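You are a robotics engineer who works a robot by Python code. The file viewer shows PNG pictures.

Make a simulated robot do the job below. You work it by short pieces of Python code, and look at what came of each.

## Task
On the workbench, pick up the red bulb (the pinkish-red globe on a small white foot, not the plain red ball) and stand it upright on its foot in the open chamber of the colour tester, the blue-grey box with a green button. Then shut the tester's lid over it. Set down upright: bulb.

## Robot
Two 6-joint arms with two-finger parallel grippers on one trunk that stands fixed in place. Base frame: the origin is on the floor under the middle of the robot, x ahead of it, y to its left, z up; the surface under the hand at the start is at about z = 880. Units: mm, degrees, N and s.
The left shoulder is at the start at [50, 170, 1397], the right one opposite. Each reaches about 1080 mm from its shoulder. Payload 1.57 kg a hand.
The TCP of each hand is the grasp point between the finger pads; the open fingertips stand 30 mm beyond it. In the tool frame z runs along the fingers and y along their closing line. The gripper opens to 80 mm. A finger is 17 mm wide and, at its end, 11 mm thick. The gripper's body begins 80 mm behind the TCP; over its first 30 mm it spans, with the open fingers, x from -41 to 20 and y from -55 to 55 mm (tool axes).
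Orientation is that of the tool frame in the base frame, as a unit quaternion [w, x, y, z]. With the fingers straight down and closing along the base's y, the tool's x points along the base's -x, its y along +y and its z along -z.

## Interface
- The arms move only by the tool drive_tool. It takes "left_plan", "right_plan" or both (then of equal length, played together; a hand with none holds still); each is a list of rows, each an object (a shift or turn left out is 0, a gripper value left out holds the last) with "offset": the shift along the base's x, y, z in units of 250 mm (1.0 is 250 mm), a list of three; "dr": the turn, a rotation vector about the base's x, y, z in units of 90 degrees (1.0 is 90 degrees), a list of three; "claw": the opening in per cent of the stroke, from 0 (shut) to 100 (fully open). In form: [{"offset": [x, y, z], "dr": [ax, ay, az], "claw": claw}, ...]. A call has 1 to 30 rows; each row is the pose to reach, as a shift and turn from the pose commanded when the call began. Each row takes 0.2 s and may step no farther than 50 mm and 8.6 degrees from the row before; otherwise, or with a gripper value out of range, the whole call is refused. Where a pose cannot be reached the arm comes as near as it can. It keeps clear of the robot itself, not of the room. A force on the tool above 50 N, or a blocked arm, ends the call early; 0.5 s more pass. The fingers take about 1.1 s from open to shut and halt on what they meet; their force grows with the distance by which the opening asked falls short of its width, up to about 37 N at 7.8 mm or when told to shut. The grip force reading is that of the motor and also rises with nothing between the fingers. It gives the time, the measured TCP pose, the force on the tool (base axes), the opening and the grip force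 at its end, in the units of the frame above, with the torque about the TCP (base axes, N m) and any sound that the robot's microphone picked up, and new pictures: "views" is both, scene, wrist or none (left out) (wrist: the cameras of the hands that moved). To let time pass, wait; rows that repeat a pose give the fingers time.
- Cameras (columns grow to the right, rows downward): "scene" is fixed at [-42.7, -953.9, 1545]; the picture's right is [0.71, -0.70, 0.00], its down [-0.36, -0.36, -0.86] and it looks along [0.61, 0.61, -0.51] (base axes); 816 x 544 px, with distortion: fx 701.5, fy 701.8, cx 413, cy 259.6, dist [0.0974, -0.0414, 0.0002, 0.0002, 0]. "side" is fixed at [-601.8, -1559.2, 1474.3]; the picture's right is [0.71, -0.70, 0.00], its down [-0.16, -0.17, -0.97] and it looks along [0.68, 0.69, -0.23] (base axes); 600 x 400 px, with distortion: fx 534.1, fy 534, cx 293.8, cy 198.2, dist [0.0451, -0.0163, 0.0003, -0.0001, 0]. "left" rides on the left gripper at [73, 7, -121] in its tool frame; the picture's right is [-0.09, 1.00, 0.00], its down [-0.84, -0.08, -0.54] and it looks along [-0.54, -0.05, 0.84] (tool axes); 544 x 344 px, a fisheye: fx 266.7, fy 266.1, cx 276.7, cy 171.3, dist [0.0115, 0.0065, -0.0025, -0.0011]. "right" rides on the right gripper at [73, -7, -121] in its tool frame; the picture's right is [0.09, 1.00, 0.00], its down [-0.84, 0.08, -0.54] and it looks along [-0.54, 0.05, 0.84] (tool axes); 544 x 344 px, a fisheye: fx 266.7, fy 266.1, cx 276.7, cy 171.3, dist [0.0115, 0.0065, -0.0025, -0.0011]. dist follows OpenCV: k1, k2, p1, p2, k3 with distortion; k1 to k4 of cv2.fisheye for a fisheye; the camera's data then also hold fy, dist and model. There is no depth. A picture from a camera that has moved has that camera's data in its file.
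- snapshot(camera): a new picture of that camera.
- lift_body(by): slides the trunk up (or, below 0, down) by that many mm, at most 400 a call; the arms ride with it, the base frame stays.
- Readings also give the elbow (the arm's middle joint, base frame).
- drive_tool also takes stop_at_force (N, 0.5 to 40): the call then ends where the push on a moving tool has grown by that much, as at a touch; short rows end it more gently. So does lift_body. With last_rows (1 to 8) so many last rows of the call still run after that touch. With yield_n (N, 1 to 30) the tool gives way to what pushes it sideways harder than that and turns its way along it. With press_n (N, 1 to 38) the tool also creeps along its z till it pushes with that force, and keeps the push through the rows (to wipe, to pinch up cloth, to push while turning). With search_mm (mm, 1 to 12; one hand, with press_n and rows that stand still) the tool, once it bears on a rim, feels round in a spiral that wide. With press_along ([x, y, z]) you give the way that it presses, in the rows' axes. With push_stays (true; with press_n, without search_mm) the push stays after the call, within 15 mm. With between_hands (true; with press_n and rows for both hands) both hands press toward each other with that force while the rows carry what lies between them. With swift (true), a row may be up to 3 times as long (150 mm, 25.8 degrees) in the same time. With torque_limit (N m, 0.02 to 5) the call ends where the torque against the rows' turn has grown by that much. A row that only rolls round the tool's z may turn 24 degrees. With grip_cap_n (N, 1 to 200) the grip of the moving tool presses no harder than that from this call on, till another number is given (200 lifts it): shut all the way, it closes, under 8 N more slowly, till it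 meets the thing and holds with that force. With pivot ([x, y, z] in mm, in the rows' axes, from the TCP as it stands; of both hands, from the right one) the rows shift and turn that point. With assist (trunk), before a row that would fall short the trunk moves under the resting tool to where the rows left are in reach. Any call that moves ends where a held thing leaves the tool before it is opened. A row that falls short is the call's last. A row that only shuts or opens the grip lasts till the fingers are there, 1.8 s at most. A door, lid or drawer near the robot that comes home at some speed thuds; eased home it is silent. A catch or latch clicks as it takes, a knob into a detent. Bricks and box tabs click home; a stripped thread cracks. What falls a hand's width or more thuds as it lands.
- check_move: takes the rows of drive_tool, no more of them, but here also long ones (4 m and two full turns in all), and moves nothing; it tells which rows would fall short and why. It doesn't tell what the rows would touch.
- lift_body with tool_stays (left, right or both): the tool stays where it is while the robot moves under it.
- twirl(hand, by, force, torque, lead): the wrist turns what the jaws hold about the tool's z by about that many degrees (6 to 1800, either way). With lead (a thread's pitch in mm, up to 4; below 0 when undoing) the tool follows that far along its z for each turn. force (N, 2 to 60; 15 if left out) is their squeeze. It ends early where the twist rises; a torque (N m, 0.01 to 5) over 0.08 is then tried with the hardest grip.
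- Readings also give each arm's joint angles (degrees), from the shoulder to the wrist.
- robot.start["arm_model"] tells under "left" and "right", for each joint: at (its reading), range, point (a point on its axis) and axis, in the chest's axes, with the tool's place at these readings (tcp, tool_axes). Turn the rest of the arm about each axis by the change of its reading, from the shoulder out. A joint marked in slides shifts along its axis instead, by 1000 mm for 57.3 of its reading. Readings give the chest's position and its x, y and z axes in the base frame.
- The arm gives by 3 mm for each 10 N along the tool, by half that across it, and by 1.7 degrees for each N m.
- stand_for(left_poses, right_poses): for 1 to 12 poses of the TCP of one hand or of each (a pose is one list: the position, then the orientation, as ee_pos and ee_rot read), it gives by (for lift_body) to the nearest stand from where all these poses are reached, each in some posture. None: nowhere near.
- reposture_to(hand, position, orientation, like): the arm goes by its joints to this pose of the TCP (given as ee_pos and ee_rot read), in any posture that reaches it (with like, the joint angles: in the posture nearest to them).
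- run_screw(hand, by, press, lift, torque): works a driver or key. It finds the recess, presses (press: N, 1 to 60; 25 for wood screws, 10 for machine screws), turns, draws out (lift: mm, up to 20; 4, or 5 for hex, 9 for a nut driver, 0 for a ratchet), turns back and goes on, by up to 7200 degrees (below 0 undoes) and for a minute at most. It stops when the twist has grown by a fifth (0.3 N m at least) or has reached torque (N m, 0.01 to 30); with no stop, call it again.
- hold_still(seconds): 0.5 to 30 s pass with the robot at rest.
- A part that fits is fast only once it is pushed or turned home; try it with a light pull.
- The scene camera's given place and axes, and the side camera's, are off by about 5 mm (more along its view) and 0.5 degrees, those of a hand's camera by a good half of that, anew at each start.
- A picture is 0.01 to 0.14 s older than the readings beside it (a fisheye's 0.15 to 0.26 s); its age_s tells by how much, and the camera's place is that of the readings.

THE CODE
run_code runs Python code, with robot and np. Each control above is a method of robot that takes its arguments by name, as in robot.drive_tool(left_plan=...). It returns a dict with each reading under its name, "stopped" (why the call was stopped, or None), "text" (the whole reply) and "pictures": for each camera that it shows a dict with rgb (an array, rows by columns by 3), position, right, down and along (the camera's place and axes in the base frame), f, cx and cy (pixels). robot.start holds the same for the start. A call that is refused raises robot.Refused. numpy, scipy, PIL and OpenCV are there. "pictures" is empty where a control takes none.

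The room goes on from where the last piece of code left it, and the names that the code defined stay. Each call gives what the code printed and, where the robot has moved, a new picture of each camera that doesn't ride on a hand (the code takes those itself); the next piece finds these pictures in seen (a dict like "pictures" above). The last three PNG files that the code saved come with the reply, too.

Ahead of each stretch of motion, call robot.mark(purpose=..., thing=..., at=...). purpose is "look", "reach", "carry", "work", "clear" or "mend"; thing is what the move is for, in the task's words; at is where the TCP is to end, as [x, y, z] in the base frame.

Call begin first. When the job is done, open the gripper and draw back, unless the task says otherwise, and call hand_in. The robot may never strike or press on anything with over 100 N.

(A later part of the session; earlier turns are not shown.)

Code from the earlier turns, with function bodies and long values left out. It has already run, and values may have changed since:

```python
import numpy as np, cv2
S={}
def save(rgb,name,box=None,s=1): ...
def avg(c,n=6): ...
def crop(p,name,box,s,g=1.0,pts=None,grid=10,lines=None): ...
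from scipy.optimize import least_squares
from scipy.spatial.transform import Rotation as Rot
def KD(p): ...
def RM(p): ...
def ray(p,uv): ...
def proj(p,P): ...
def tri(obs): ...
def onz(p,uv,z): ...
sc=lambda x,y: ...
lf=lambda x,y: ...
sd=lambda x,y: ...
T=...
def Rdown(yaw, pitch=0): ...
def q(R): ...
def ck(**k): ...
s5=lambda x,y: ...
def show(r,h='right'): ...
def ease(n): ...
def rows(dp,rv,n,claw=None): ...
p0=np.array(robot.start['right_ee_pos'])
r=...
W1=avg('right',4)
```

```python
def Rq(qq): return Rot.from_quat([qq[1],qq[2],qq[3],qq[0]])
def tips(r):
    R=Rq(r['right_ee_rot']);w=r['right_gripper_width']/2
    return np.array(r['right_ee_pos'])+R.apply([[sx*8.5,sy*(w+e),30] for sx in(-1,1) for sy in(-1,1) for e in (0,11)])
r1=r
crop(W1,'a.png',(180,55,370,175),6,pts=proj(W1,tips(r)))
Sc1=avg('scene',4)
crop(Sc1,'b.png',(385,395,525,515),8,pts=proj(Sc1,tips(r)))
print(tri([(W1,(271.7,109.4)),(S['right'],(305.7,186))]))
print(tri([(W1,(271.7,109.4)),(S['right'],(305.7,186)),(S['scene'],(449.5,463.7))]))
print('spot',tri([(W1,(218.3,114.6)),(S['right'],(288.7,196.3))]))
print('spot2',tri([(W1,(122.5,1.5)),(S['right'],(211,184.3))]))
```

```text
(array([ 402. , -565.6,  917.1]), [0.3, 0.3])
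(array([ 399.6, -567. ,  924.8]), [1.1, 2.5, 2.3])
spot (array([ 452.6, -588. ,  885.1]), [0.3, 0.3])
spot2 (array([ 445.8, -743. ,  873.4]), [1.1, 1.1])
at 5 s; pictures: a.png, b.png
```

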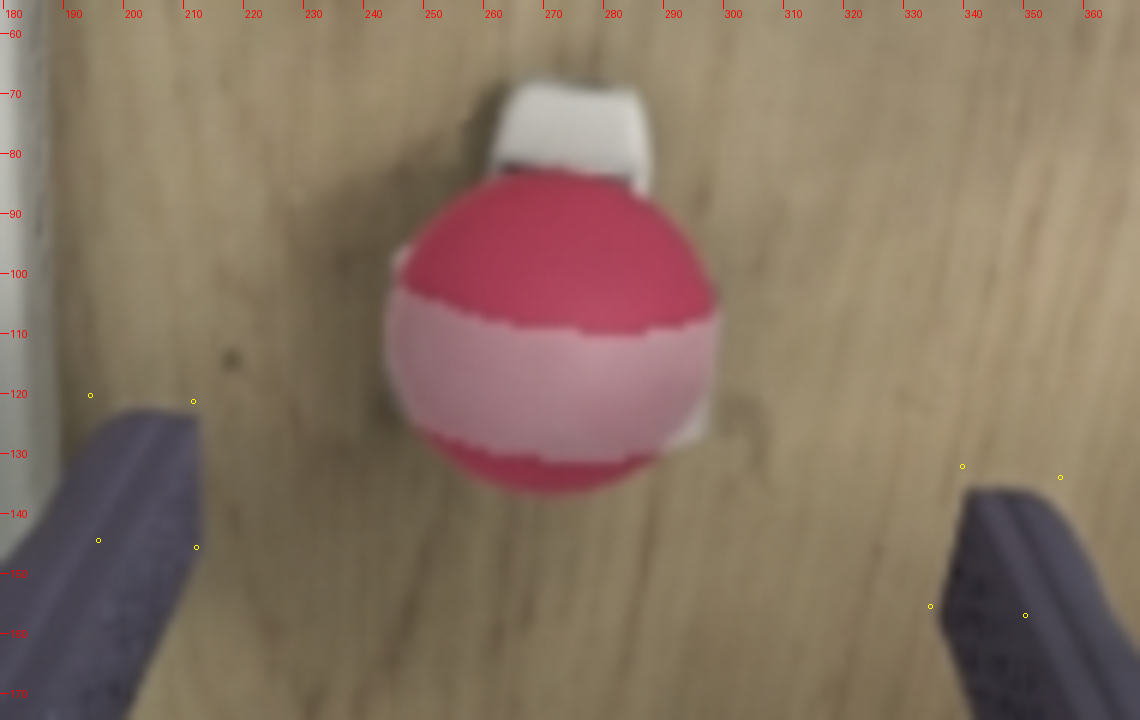

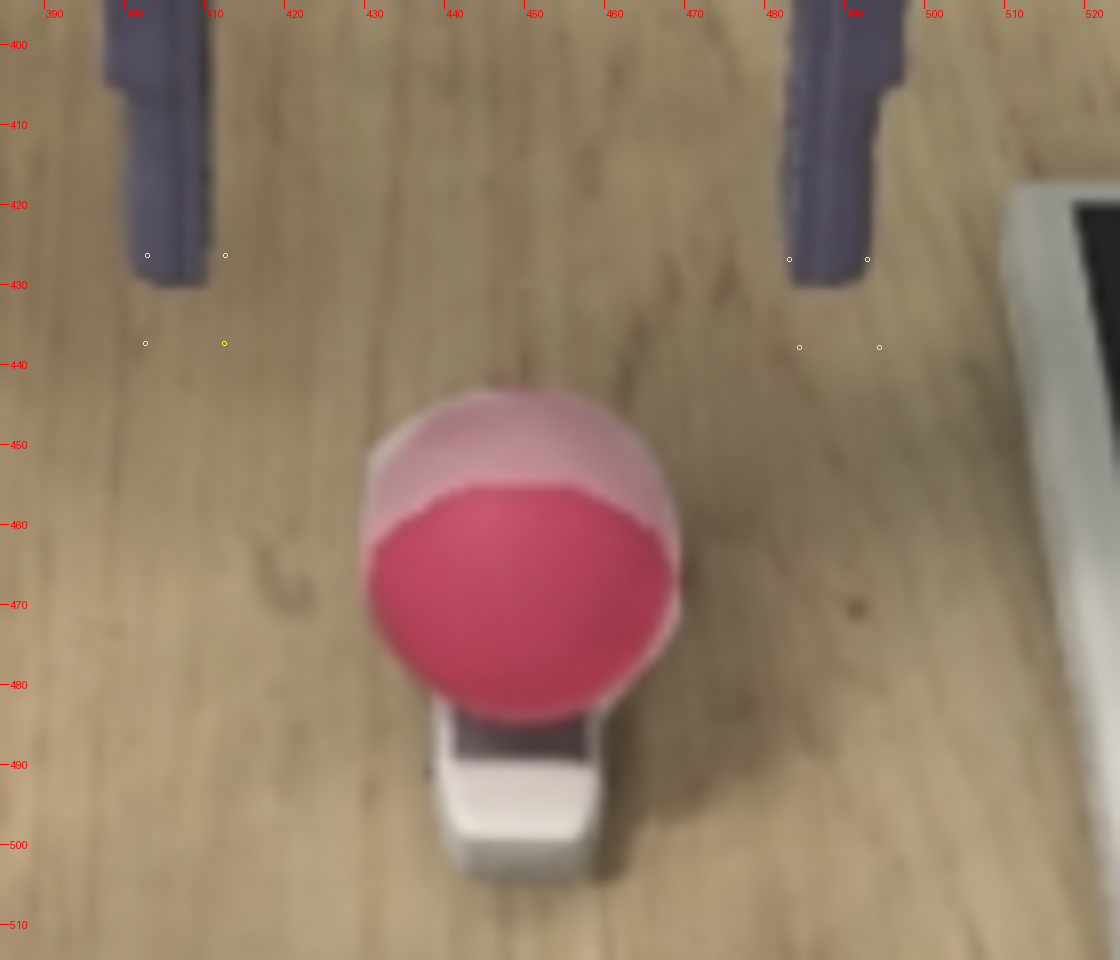

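```python
CAMS=['scene','side','left','right']
def corr(p,e):
    M=RM(p); p2=dict(p); p2['position']=np.array(p['position'])+M.T@e[:3]
    M2=Rot.from_rotvec(np.radians(e[3:])).as_matrix()@M
    p2['right'],p2['down'],p2['along']=M2; return p2
OBS={}
for k,(a,b,c) in T.items(): OBS[k]=[('scene',S['scene'],sc(*a)),('left',S['left'],lf(*b)),('side',S['side'],sd(*c))]
OBS['bulb']=[('right',W1,(271.5,109.4)),('right',S['right'],(305.6,186)),('scene',S['scene'],(449.5,463.7)),('side',S['side'],(297.5,271))]
OBS['spot']=[('right',W1,(218.2,114.5)),('right',S['right'],(288.7,196.2)),('scene',S['scene'],(491.5,470.5))]
OBS['blue']=[('right',S['right'],(246.7,116.7)),('side',S['side'],(294.8,294.8))]
OBS['yellow']=[('right',S['right'],(197.5,83)),('side',S['side'],(303.3,311))]
OBS['cross']=[('right',S['right'],(265.5,227.7)),('right',W1,(140.2,139.8)),('scene',S['scene'],(555.5,443.5)),('side',S['side'],(343,268.8))]
OBS['led']=[('right',S['right'],(245,212.7)),('right',W1,(130.5,83.8)),('scene',S['scene'],(567.2,481.2)),('side',S['side'],(345.8,276.7))]
OBS['jawf']=[('side',S['side'],s5(178,188)),('left',S['left'],(207,92))]
OBS['jawn']=[('side',S['side'],s5(164,232)),('left',S['left'],(115,30))]
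def tp(r,x): return np.array(r['right_ee_pos'])+Rq(r['right_ee_rot']).apply(x)
KN=[('scene',Sc1,(410.3,430.4),tp(r1,[8,40.5,30])),('scene',Sc1,(483,430.4),tp(r1,[8,-40.5,30])),
    ('right',W1,(212.5,123.5),tp(r1,[8,-40.5,30])),('right',W1,(340.3,135.5),tp(r1,[8,40.5,30])),
    ('right',W1,(213,146.5),tp(r1,[-8,-40.5,30])),('right',W1,(336,157.5),tp(r1,[-8,40.5,30]))]
def ba():
    ks=list(OBS); X0=np.array([tri([(p,uv) for _,p,uv in OBS[k]])[0] for k in ks])
    sig=np.array([[5,5,8,.5,.5,.5]]*2+[[3,3,4,.3,.3,.3]]*2)
    def f(x):
        E=x[:24].reshape(4,6);X=x[24:].reshape(-1,3);res=[(E/sig).ravel()]
        for k,P in zip(ks,X):
            for c,p,uv in OBS[k]: res.append((proj(corr(p,E[CAMS.index(c)]),P)[0]-uv)/0.7)
        for c,p,uv,P in KN: res.append((proj(corr(p,E[CAMS.index(c)]),P)[0]-uv)/0.8)
        return np.concatenate(res)
    s=least_squares(f,np.r_[np.zeros(24),X0.ravel()],loss='soft_l1',diff_step=None)
    print('rms',np.sqrt(np.mean(s.fun**2)))
    return dict(zip(CAMS,s.x[:24].reshape(4,6))),dict(zip(ks,s.x[24:].reshape(-1,3)))
E,X=ba()
for k,v in E.items(): print(k,np.round(v,2).tolist())
for k,v in X.items(): print(k,v)
c=corr(W1,E['right']);a=ray(c,(244.3,108))[1];b=ray(c,(298.7,110))[1]
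print('diam',2*np.linalg.norm(X['bulb']-c['position'])*np.sin(np.arccos(a@b)/2))
print('bulb in tool',Rq(r1['right_ee_rot']).inv().apply(X['bulb']-r1['right_ee_pos']))
```

```text
rms 0.3771662432336354
scene [3.68, 2.62, -0.08, 0.33, 0.05, -0.45]
side [-0.6, 2.04, -2.26, 0.27, -0.23, -0.46]
left [-0.63, 0.63, 3.83, 0.15, -0.0, 0.34]
right [0.07, -1.06, -1.94, 0.01, 0.19, 0.32]
FL [ 687.4 -440.4  959.5]
FR [ 726.2 -571.7  958.6]
BL [ 804.4 -408.6  960. ]
BR [ 845.3 -539.1  957.7]
lidTL [ 843.3 -395.4 1084.4]
lidTR [ 879.9 -529.3 1083.8]
lidBL [ 809.1 -406.4  967.7]
lidBR [ 848.3 -538.1  965.4]
dot [ 841.8 -468.3 1026.4]
btn [ 690.  -557.7  903.2]
baseFLtop [ 631.3 -455.2  895.5]
baseFRtop [ 668.6 -588.5  898.2]
bulb [ 402.4 -567.1  914.6]
spot [ 455.1 -589.   880. ]
blue [ 281.4 -676.1  915. ]
yellow [ 232.2 -753.4  913.7]
cross [ 527.5 -629.2  902.1]
led [ 487.3 -673.   902.9]
jawf [ 667.   -84.4 1001.5]
jawn [ 570.6 -182.5 1003.9]
diam 45.74381135188282
bulb in tool [-1.8 -4.2 92.1]
at 5 s; pictures: none, as the robot has not moved
```

```python
robot.mark(purpose='reach',thing='red bulb',at=[402.4,-567.1,924])
r=robot.lift_body(by=924-r1['right_ee_pos'][2]); show(r)
d=X['bulb']-np.array(r['right_ee_pos']); print(d)
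W2=avg('right',3); r2=r
crop(W2,'a.png',(170,100,390,260),5,pts=proj(corr(W2,E['right']),[X['bulb']]))
```

```text
t 6.9 stopped None
left_ee_pos: [558.2, 32.8, 924.5]
left_ft_force: [0.3, -0.3, -0.1]
right_ee_pos: [398.5, -565.0, 922.7]
right_ee_rot: [0.001, -0.382, 0.924, -0.001]
right_ft_force: [0.5, -0.2, -1.1]
right_moment: [-0.01, -0.02, -0.02]
right_gripper_width: 80.0
right_finger_force: 0.1
right_joint angles: [48.6, 0.0, 4.1, 3.1, 0.0, -89.9, -93.6]
trunk travel left (down, up): [-649.0, 321.0]
chest position: [0.3, -1.9, 1143.6]
[ 3.9 -2.1 -8.1]
at 7 s; pictures: scene, side, a.png
```

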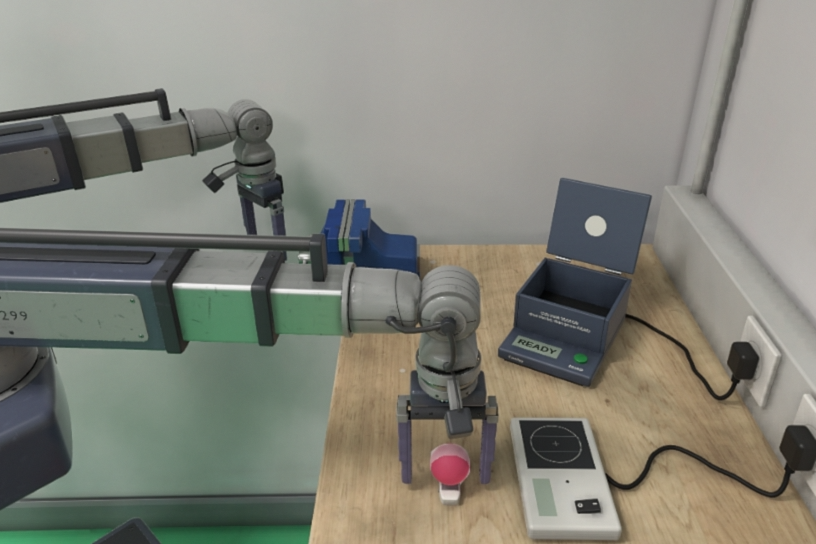

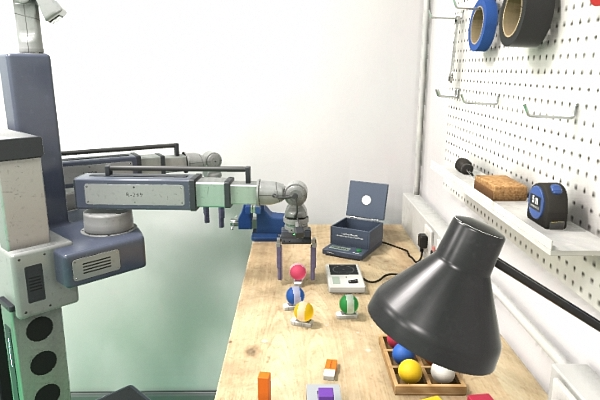

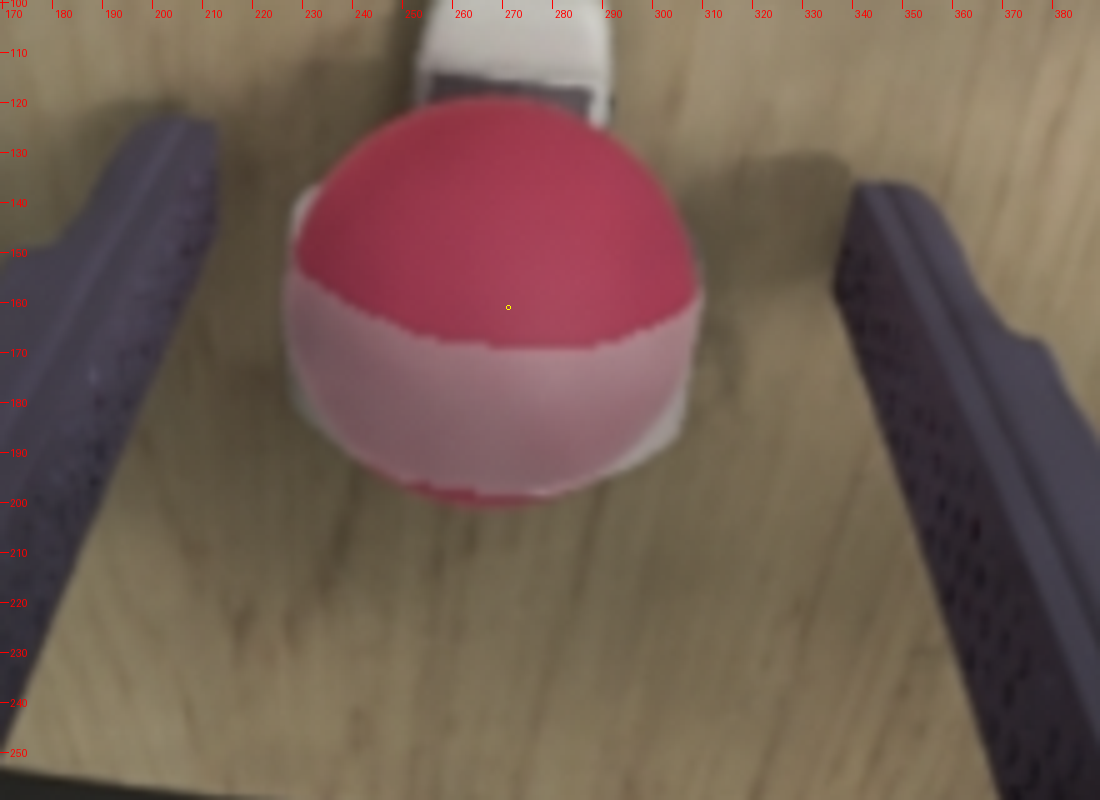

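```python
B=onz(corr(W2,E['right']),(268.3,159.8),914.6); d=B-np.array(r2['right_ee_pos']); print(B,d)
o=[float(d[0]/250),float(d[1]/250),0]
r=robot.drive_tool(right_plan=[{'offset':o,'claw':85},{'offset':o,'claw':0}],grip_cap_n=15); show(r); r3=r
W3=avg('right',3)
crop(W3,'a.png',(170,70,390,230),5)
```

```text
[ 403.2 -568.7  914.6] [ 4.7 -3.7 -8.1]
t 9.2 stopped None
left_ee_pos: [558.1, 32.8, 924.4]
left_ft_force: [-0.7, 0.0, -0.9]
right_ee_pos: [402.2, -568.9, 923.3]
right_ee_rot: [0.002, -0.382, 0.924, 0.002]
right_ft_force: [0.4, 1.3, 0.4]
right_moment: [-0.02, 0.04, -0.03]
right_gripper_width: 45.6
right_finger_force: 12.9
right_joint angles: [48.7, 0.0, 4.3, 3.3, 0.2, -90.2, -93.6]
right joints allow a turn about the tool's z of: [260.0, -70.0]
trunk travel left (down, up): [-649.0, 321.0]
chest position: [0.3, -1.9, 1143.6]
at 9 s; pictures: scene, side, a.png
```

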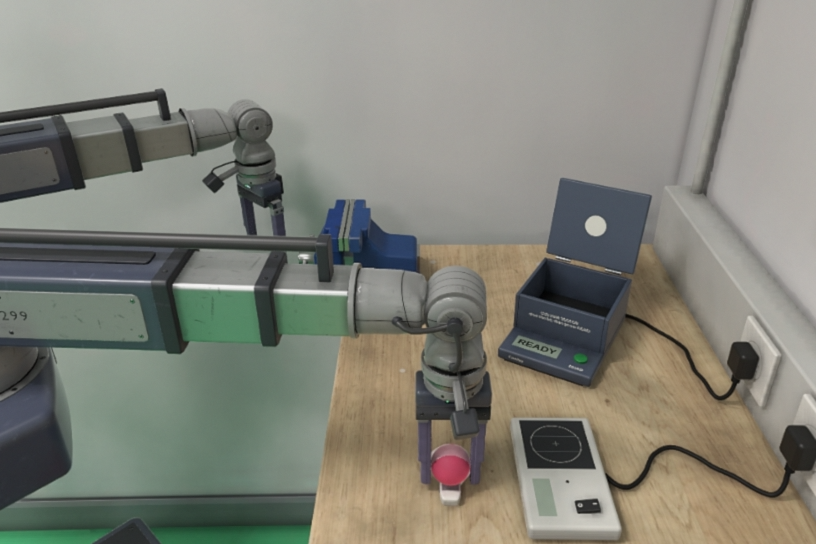

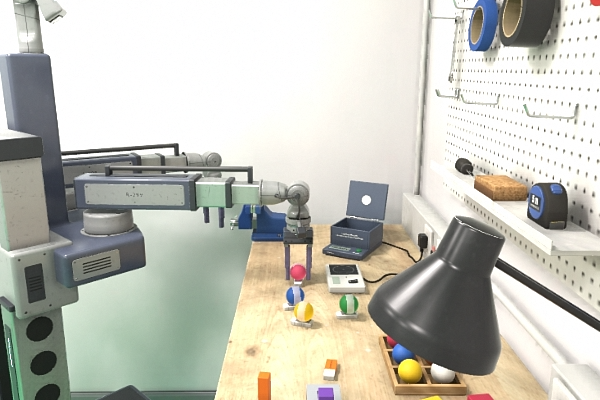

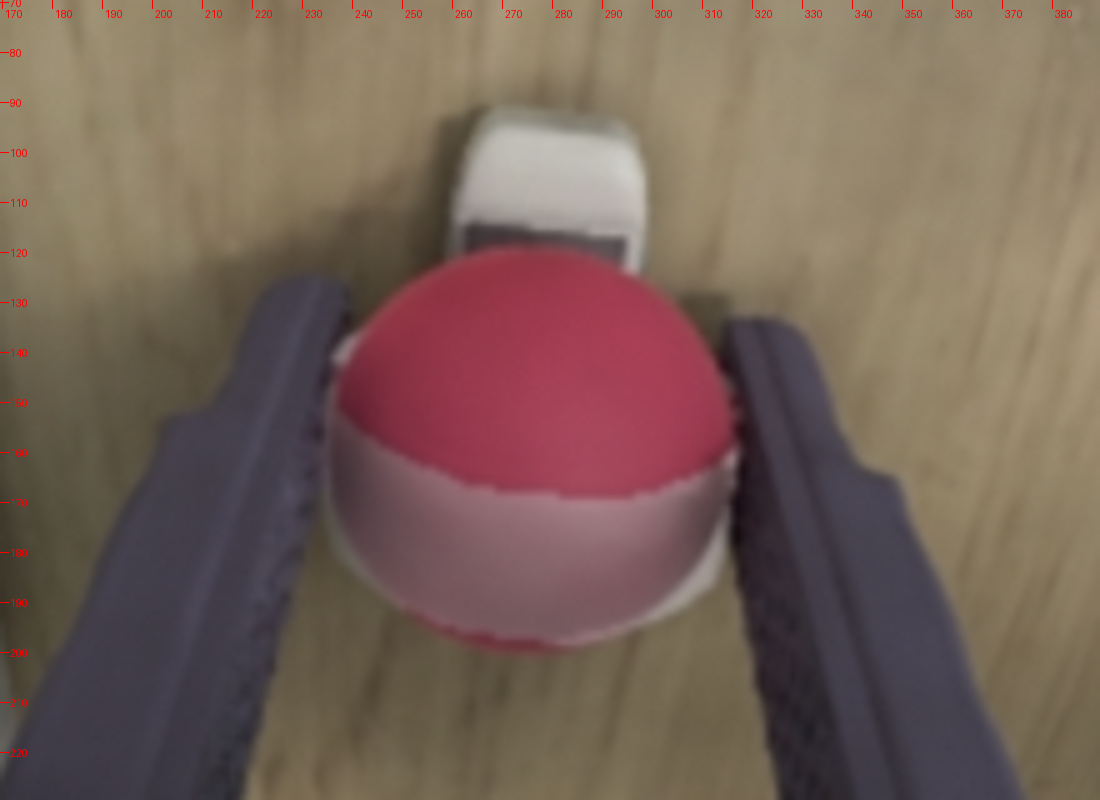

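```python
C=np.mean([X[k] for k in('FL','FR','BL','BR')],axis=0); print(C)
robot.mark(purpose='carry',thing='red bulb',at=[float(C[0]),float(C[1]),942])
r=robot.lift_body(by=105); show(r)
W4=robot.snapshot(camera='right')['pictures']['right']
d=C-np.array(r['right_ee_pos'])
plan=rows([d[0],d[1],0],[0,0,61],13)
c=robot.check_move(right_plan=plan)['text']; print(c)
if not r['stopped'] and r['right_gripper_width']>42 and 'every row' in c:
    r=robot.drive_tool(right_plan=plan); show(r); r5=r
W5=avg('right',4)
crop(W5,'a.png',(0,0,544,344),2,0.7,grid=50,pts=proj(corr(W5,E['right']),[X[k] for k in T]))
```

```text
[ 765.8 -489.9  958.9]
t 11.1 stopped None
left_ee_pos: [558.6, 33.0, 1029.4]
left_ft_force: [0.5, 0.1, 1.1]
right_ee_pos: [401.2, -570.5, 1028.5]
right_ee_rot: [0.002, -0.382, 0.924, 0.002]
right_ft_force: [0.2, -0.1, -0.1]
right_moment: [0.0, 0.0, -0.04]
right_gripper_width: 45.6
right_finger_force: 12.6
right_joint angles: [48.7, 0.0, 4.3, 3.3, 0.2, -90.2, -93.6]
trunk travel left (down, up): [-754.0, 216.0]
chest position: [0.1, -1.1, 1248.8]
every row is in reach
t 14.1 stopped None
left_ee_pos: [559.0, 33.1, 1027.3]
left_ft_force: [-0.7, -0.3, 0.0]
right_ee_pos: [769.5, -491.0, 1028.2]
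right_ee_rot: [0.0, 0.798, -0.602, -0.001]
right_ft_force: [0.8, 0.3, -0.9]
right_moment: [0.0, 0.02, 0.02]
right_gripper_width: 45.6
right_finger_force: 13.0
right_joint angles: [24.0, 0.0, 11.5, 10.6, 0.0, -90.1, -129.9]
right joints allow a turn about the tool's z of: [300.0, -40.0]
trunk travel left (down, up): [-754.0, 216.0]
chest position: [0.6, -1.0, 1248.4]
at 14 s; pictures: scene, side, a.png
```

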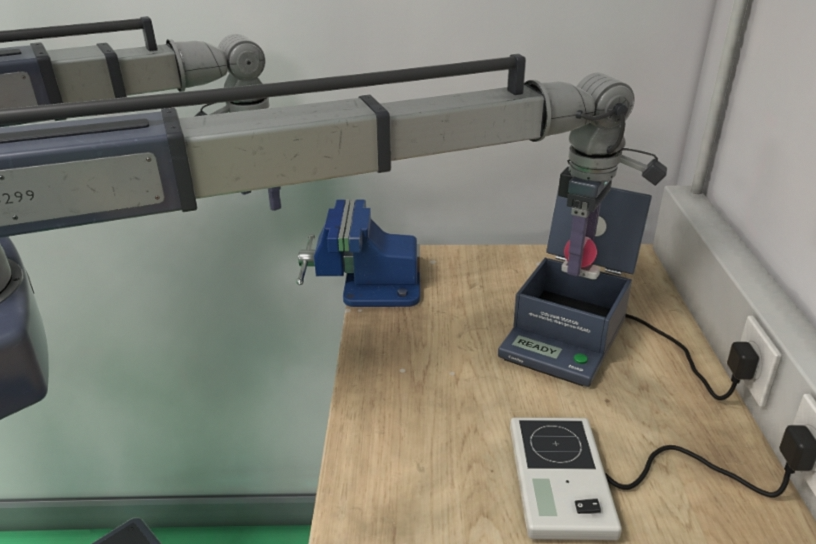

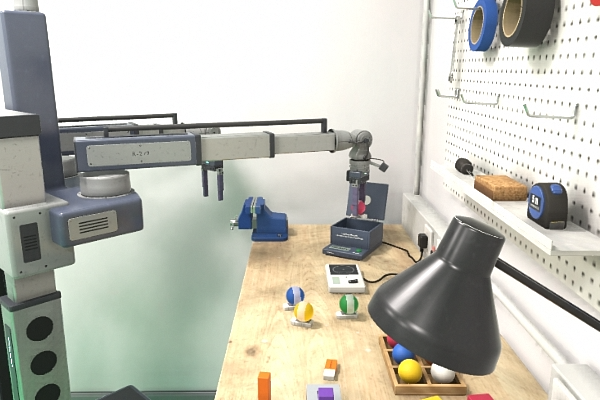

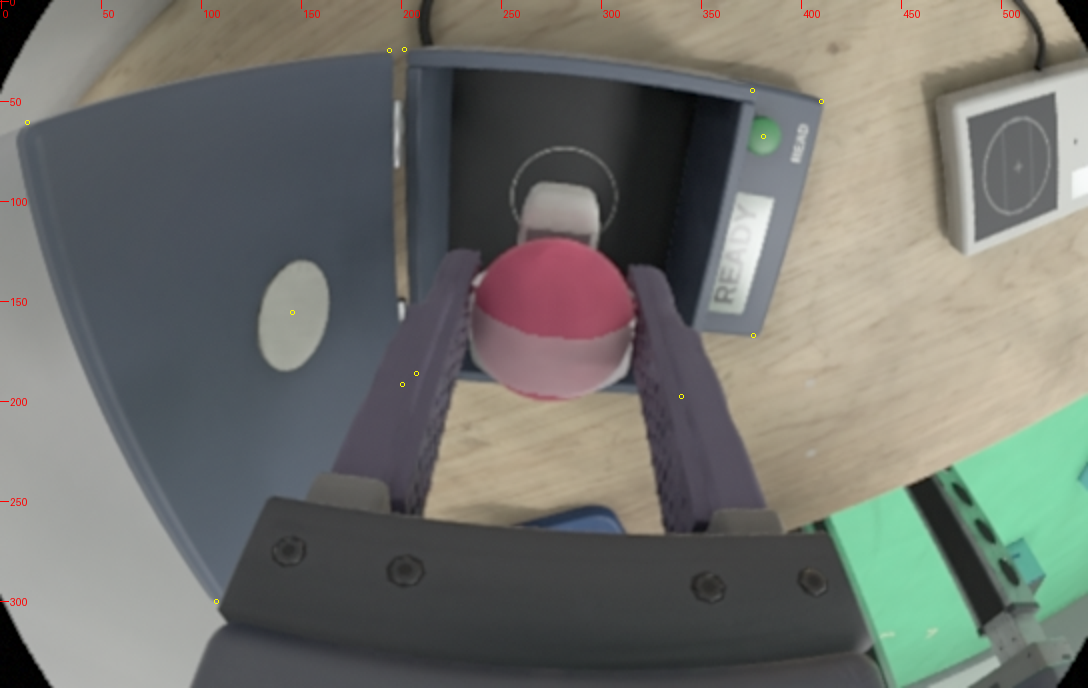

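```python
c5=corr(W5,E['right'])
U=np.array([np.cos(np.radians(16)),np.sin(np.radians(16)),0]);V=np.array([-U[1],U[0],0]);Z=np.array([0,0,1.])
loc=lambda P:np.array([(P-C)@U,(P-C)@V,P[2]])
print('tcp',loc(np.array(r5['right_ee_pos'])))
for z in (890,898,905): print(z,'ring',loc(onz(c5,(281.7,98),z)),'floor corners',loc(onz(c5,(226,36),z)),loc(onz(c5,(224,120),z)),loc(onz(c5,(345,55),z)))
crop(W5,'a.png',(180,10,420,210),5,0.6)
crop(avg('scene',4),'b.png',(520,150,670,320),6,0.7)
```

```text
tcp [   3.2   -2.  1028.2]
890 ring [ -1.2   2.9 890. ] floor corners [ 57.3 -55.6 890. ] [ 56.8  32.  890. ] [-57.4 -48.8 890. ]
898 ring [ -0.8   0.5 898. ] floor corners [ 55.8 -56.2 898. ] [ 55.4  28.6 898. ] [-55.3 -49.7 898. ]
905 ring [ -0.5  -1.6 905. ] floor corners [ 54.6 -56.8 905. ] [ 54.1  25.7 905. ] [-53.5 -50.4 905. ]
at 14 s; pictures: a.png, b.png
```

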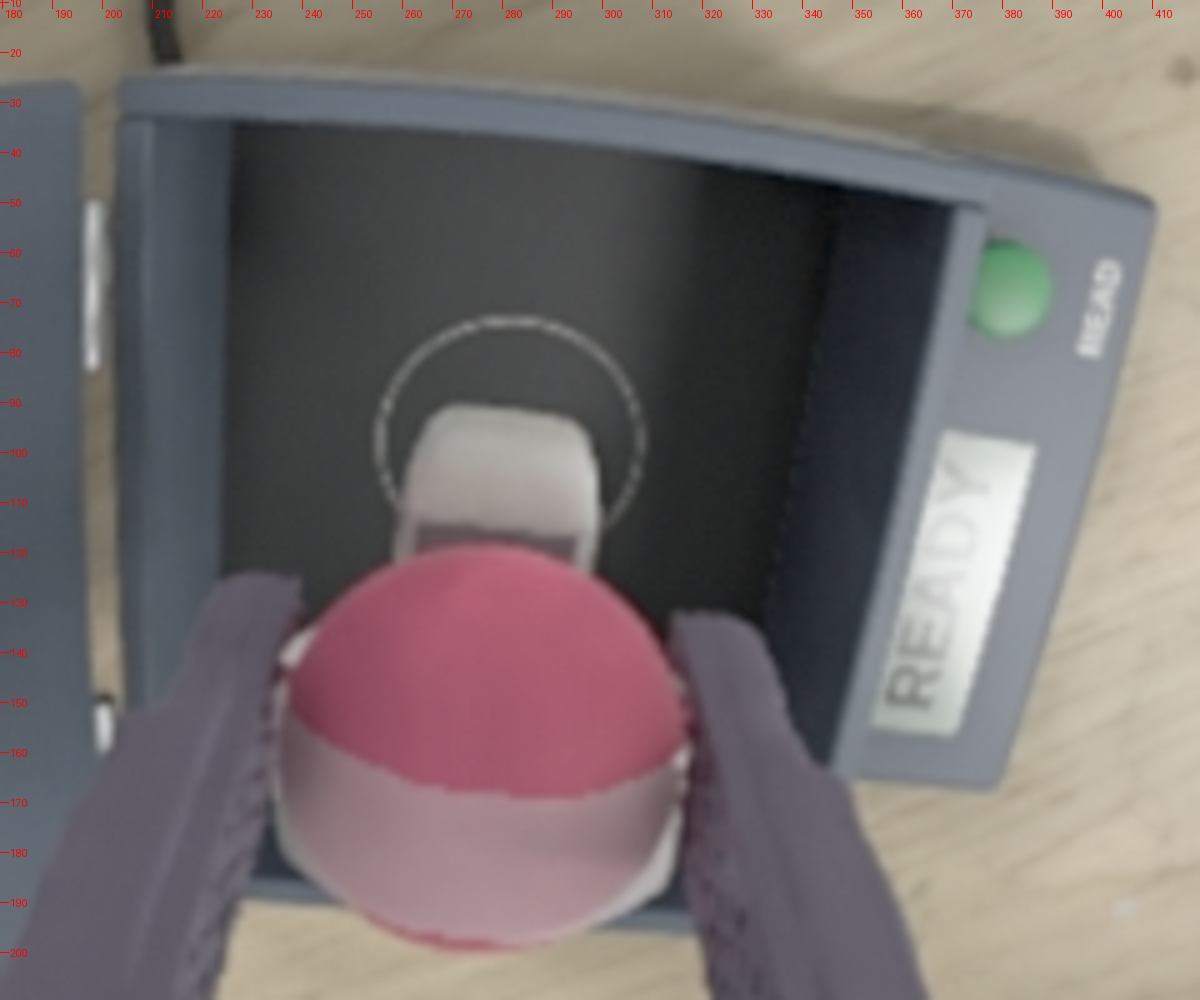

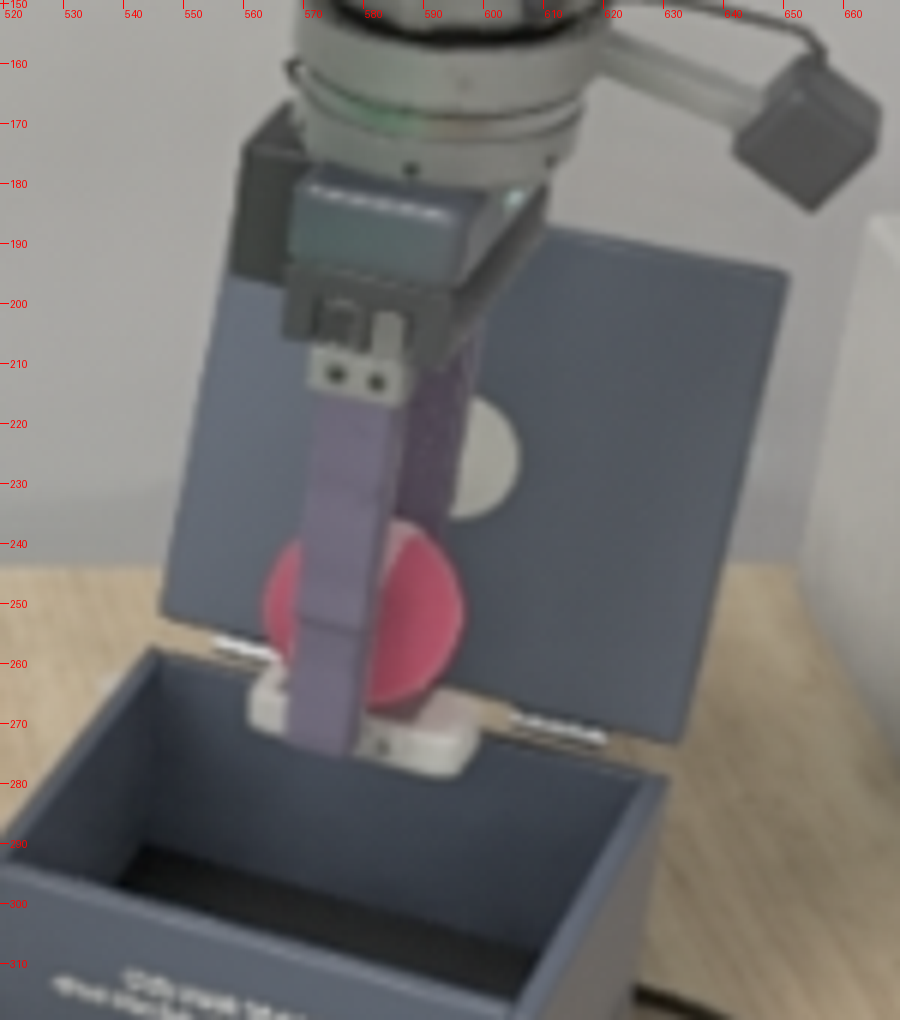

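```python
robot.mark(purpose='carry',thing='red bulb',at=[769.5,-491,940])
r=robot.lift_body(by=-75); show(r)
if not r['stopped']:
    r=robot.lift_body(by=-18,stop_at_force=2.5); show(r); r6=r
W6=avg('right',4)
crop(W6,'a.png',(0,0,544,344),2,0.7,grid=50,pts=proj(corr(W6,E['right']),[X[k] for k in T]))
```

```text
t 15.6 stopped None
left_ee_pos: [557.9, 32.8, 953.6]
left_ft_force: [0.2, 0.5, 0.9]
right_ee_pos: [768.8, -489.8, 954.0]
right_ee_rot: [0.001, 0.798, -0.603, -0.001]
right_ft_force: [-1.1, -0.9, 0.3]
right_moment: [-0.03, 0.0, -0.05]
right_gripper_width: 45.6
right_finger_force: 13.1
right_joint angles: [24.1, 0.0, 11.5, 10.6, 0.0, -90.1, -129.9]
trunk travel left (down, up): [-679.0, 291.0]
chest position: [0.7, -0.4, 1174.5]
t 17.0 stopped the force on the tool changed by as much as was asked; the commanded pose is now the measured one
left_ee_pos: [557.6, 33.4, 946.1]
left_ft_force: [1.1, 0.3, -0.7]
right_ee_pos: [769.8, -491.4, 945.0]
right_ee_rot: [0.001, 0.798, -0.603, -0.001]
right_ft_force: [-0.1, 0.7, -1.1]
right_moment: [-0.02, -0.05, 0.01]
right_gripper_width: 45.6
right_finger_force: 13.0
right_joint angles: [24.0, 0.0, 11.5, 10.6, 0.0, -90.1, -129.8]
trunk travel left (down, up): [-671.0, 299.0]
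chest position: [1.6, -1.5, 1165.8]
stopped: the force on the tool changed by as much as was asked; the commanded pose is now the measured one
at 17 s; pictures: scene, side, a.png
```

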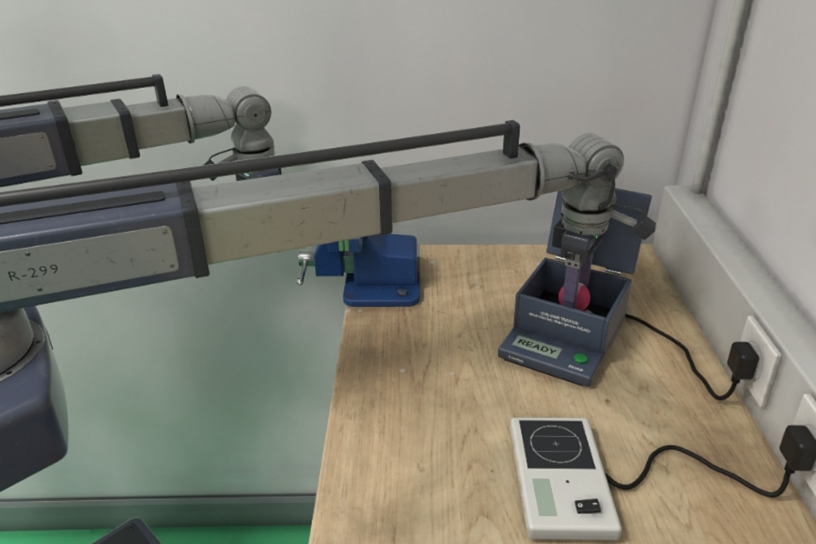

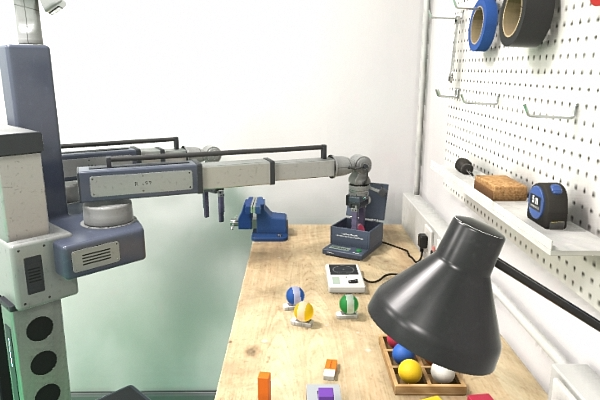

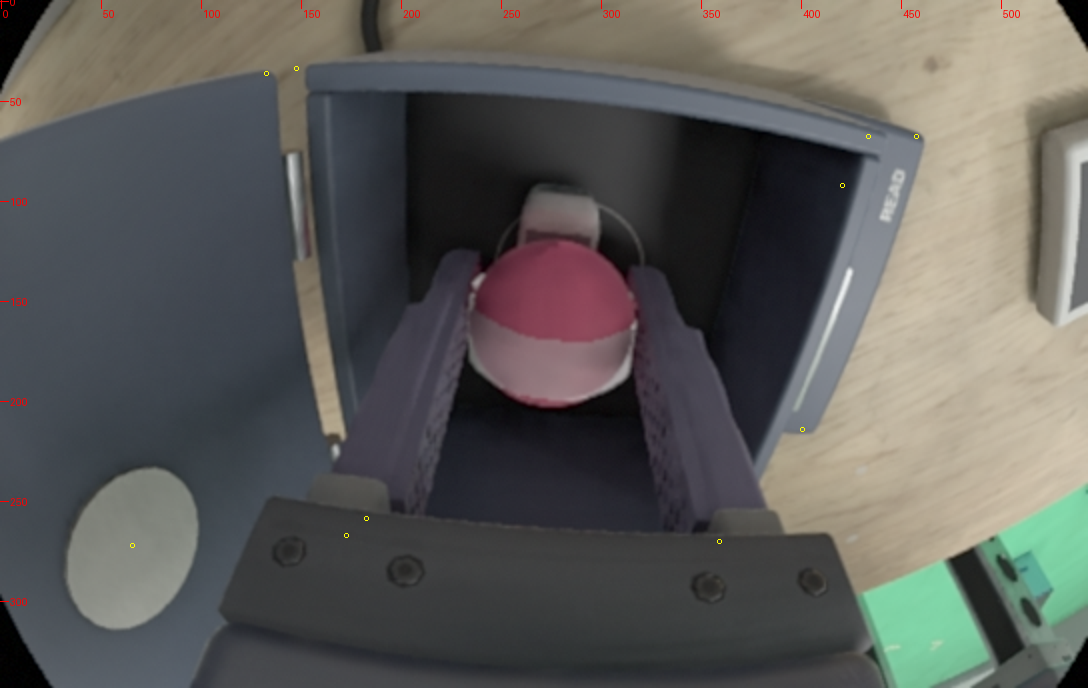

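```python
W6=avg('right',8)
crop(W5,'a.png',(220,70,340,215),7,0.6)
crop(W6,'b.png',(220,70,340,215),7,0.6)
crop(W6,'c.png',(120,10,480,250),3.3,0.5)
```

```text
at 17 s; pictures: a.png, b.png, c.png
```

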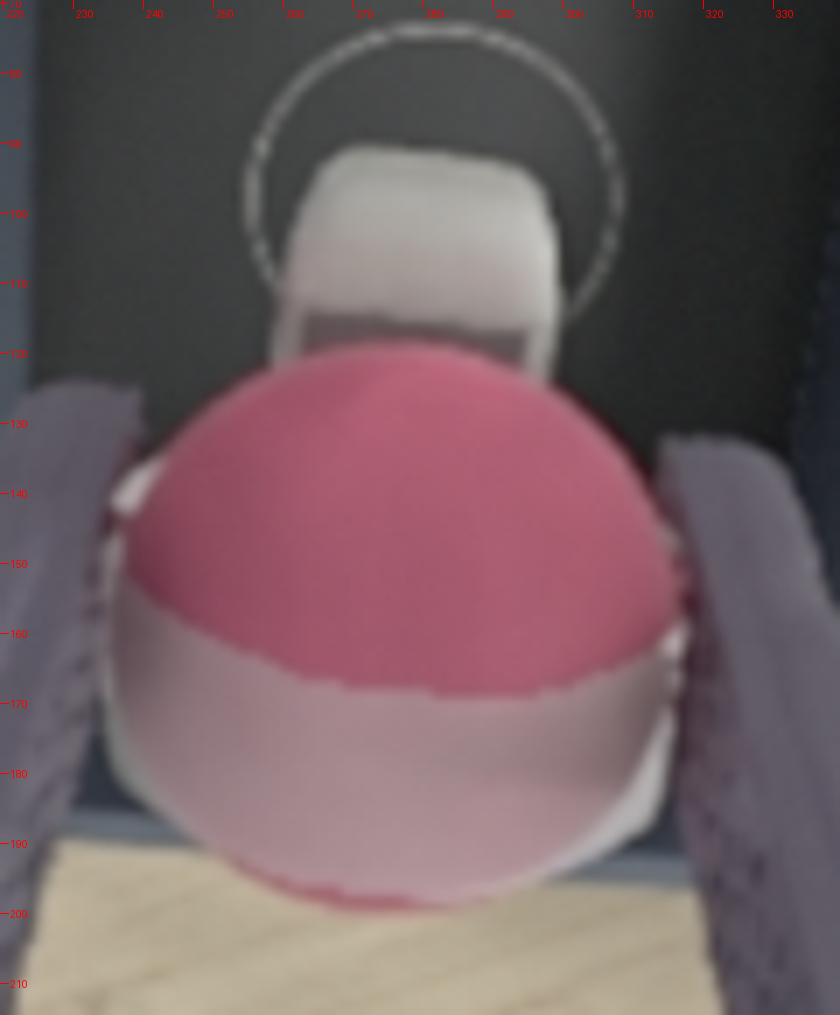

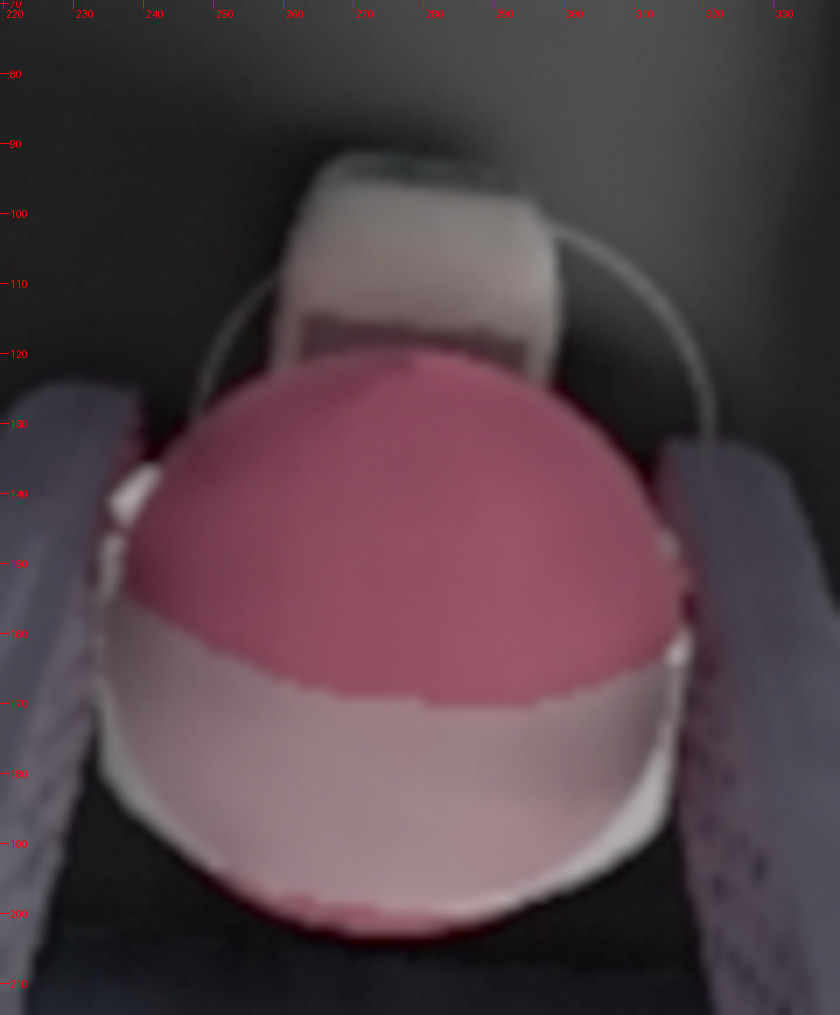

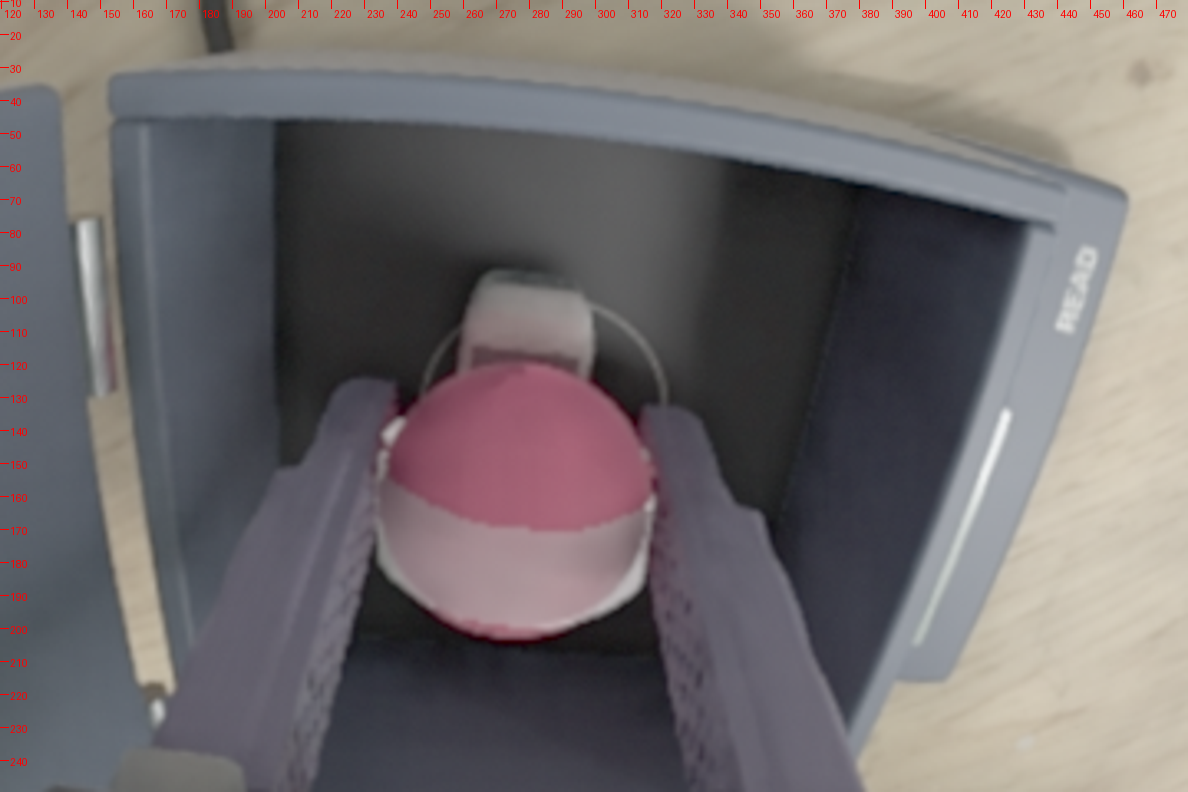

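```python
c6=corr(W6,E['right'])
k7=lambda x,y:(220+x/7-.5,70+y/7-.5)
k3=lambda x,y:(120+x/3.3-.5,10+y/3.3-.5)
k5=lambda x,y:(180+x/5-.5,10+y/5-.5)
R5=[k7(*p) for p in [(432,29),(250,192),(619,200),(300,80),(565,82),(270,272),(590,295)]]
R6=[k7(*p) for p in [(200,400),(228,325),(268,280),(560,228),(630,264),(685,335),(709,420)]]
def f(x): return [np.linalg.norm(loc(onz(c,uv,x[2]))[:2]-x[:2])-x[3] for c,R in((c5,R5),(c6,R6)) for uv in R]
s=least_squares(f,[0,0,900,24]);print('ring',s.x,np.abs(s.fun).max())
for n,a,b in [('innerBR',(150,122),(146,124)),('innerFR',(955,205),(1028,224)),('outerBR',(120,77),(110,75)),('hinge1 end',(95,203),(88,220)),('hinge1 end2',(93,368),(103,395)),('hinge2',(104,707),(157,700)),('lidBR',(78,88),(54,88)),('baseFL',(998,787),(948,680)),('baseFR',(1153,203),(1127,195)),('knot',(1183,70),(1142,72))]:
    P,e=tri([(c5,k5(*a)),(c6,k3(*b))]);print(n,loc(P),e)
for k in T: print(k,loc(X[k]))
sn=[robot.snapshot(camera='side') for _ in range(1)];print(sn[0].keys())
```

```text
ring [ -1.6   0.8 899.3  25.5] 1.1193335216279223
innerBR [ 59.  -61.8 949.6] [0.3, 0.3]
innerFR [-54.4 -63.8 968. ] [0.5, 0.5]
outerBR [ 63.  -68.9 952.4] [0.5, 0.5]
hinge1 end [ 64.9 -50.2 957.2] [0.1, 0.1]
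hinge1 end2 [ 64.4 -25.4 959.5] [0.2, 0.2]
hinge2 [ 63.3  30.5 962.7] [0.4, 0.4]
lidBR [ 66.5 -68.  961.7] [0.8, 0.8]
baseFL [-117.7   62.5  906.9] [0.6, 0.6]
baseFR [-113.9  -68.6  910.8] [0.2, 0.2]
knot [-123.6  -96.2  893.2] [0.0, 0.0]
FL [-61.7  69.2 959.5]
FR [-60.6 -67.7 958.6]
BL [ 59.5  67.6 960. ]
BR [ 62.9 -69.1 957.7]
lidTL [ 100.6   69.5 1084.4]
lidTR [  98.8  -69.3 1083.8]
lidBL [ 64.6  68.4 967.7]
lidBR [ 66.  -69.1 965.4]
dot [  79.    -0.1 1026.4]
btn [-91.5 -44.3 903.2]
baseFLtop [-119.7   70.5  895.5]
baseFRtop [-120.6  -67.9  898.2]
dict_keys(['stopped', 'text', 'taken', 'pictures'])
at 17 s; pictures: none, as the robot has not moved
```

```python
robot.mark(purpose='clear',thing='red bulb',at=[769.5,-491,997])
r=robot.drive_tool(right_plan=[{'claw':76}]); show(r)
W7=avg('right',2)
crop(W7,'b.png',(200,70,360,215),5,0.6)
if not r['stopped'] and r['right_gripper_width']>56:
    r=robot.lift_body(by=52); show(r); r8=r
W8=avg('right',5); c8=corr(W8,E['right'])
crop(W8,'a.png',(0,0,544,344),2,0.7,grid=50,pts=proj(c8,[X[k] for k in T]))
o,d=ray(corr(S['left'],E['left']),(51,248)); print('knob',loc(o+d*((C-o)@V)/(d@V)))
```

```text
t 17.7 stopped None
left_ee_pos: [557.4, 33.4, 946.2]
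left_ft_force: [-0.4, -0.5, -0.4]
right_ee_pos: [770.2, -491.9, 945.1]
right_ee_rot: [0.001, 0.798, -0.603, -0.001]
right_ft_force: [-0.6, 0.6, -0.1]
right_mean force: [-0.06, 0.02, 0.02]
right_moment: [0.06, -0.02, 0.01]
right_gripper_width: 60.8
right_finger_force: 0.2
right_joint angles: [24.0, 0.0, 11.5, 10.7, 0.0, -90.1, -129.9]
right joints allow a turn about the tool's z of: [300.0, -40.0]
trunk travel left (down, up): [-671.0, 299.0]
chest position: [1.5, -1.4, 1165.8]
t 18.9 stopped None
left_ee_pos: [559.3, 33.5, 997.4]
left_ft_force: [0.6, -0.1, 1.4]
right_ee_pos: [769.1, -490.2, 994.9]
right_ee_rot: [0.001, 0.798, -0.603, -0.001]
right_ft_force: [-0.3, -1.1, 0.0]
right_moment: [-0.02, -0.03, 0.03]
right_gripper_width: 60.8
right_finger_force: 0.0
right_joint angles: [24.0, 0.0, 11.5, 10.6, 0.0, -90.1, -129.8]
trunk travel left (down, up): [-723.0, 247.0]
chest position: [1.5, -1.5, 1216.5]
knob [ 119.3    0.  1061.5]
at 19 s; pictures: scene, side, b.png, a.png
```

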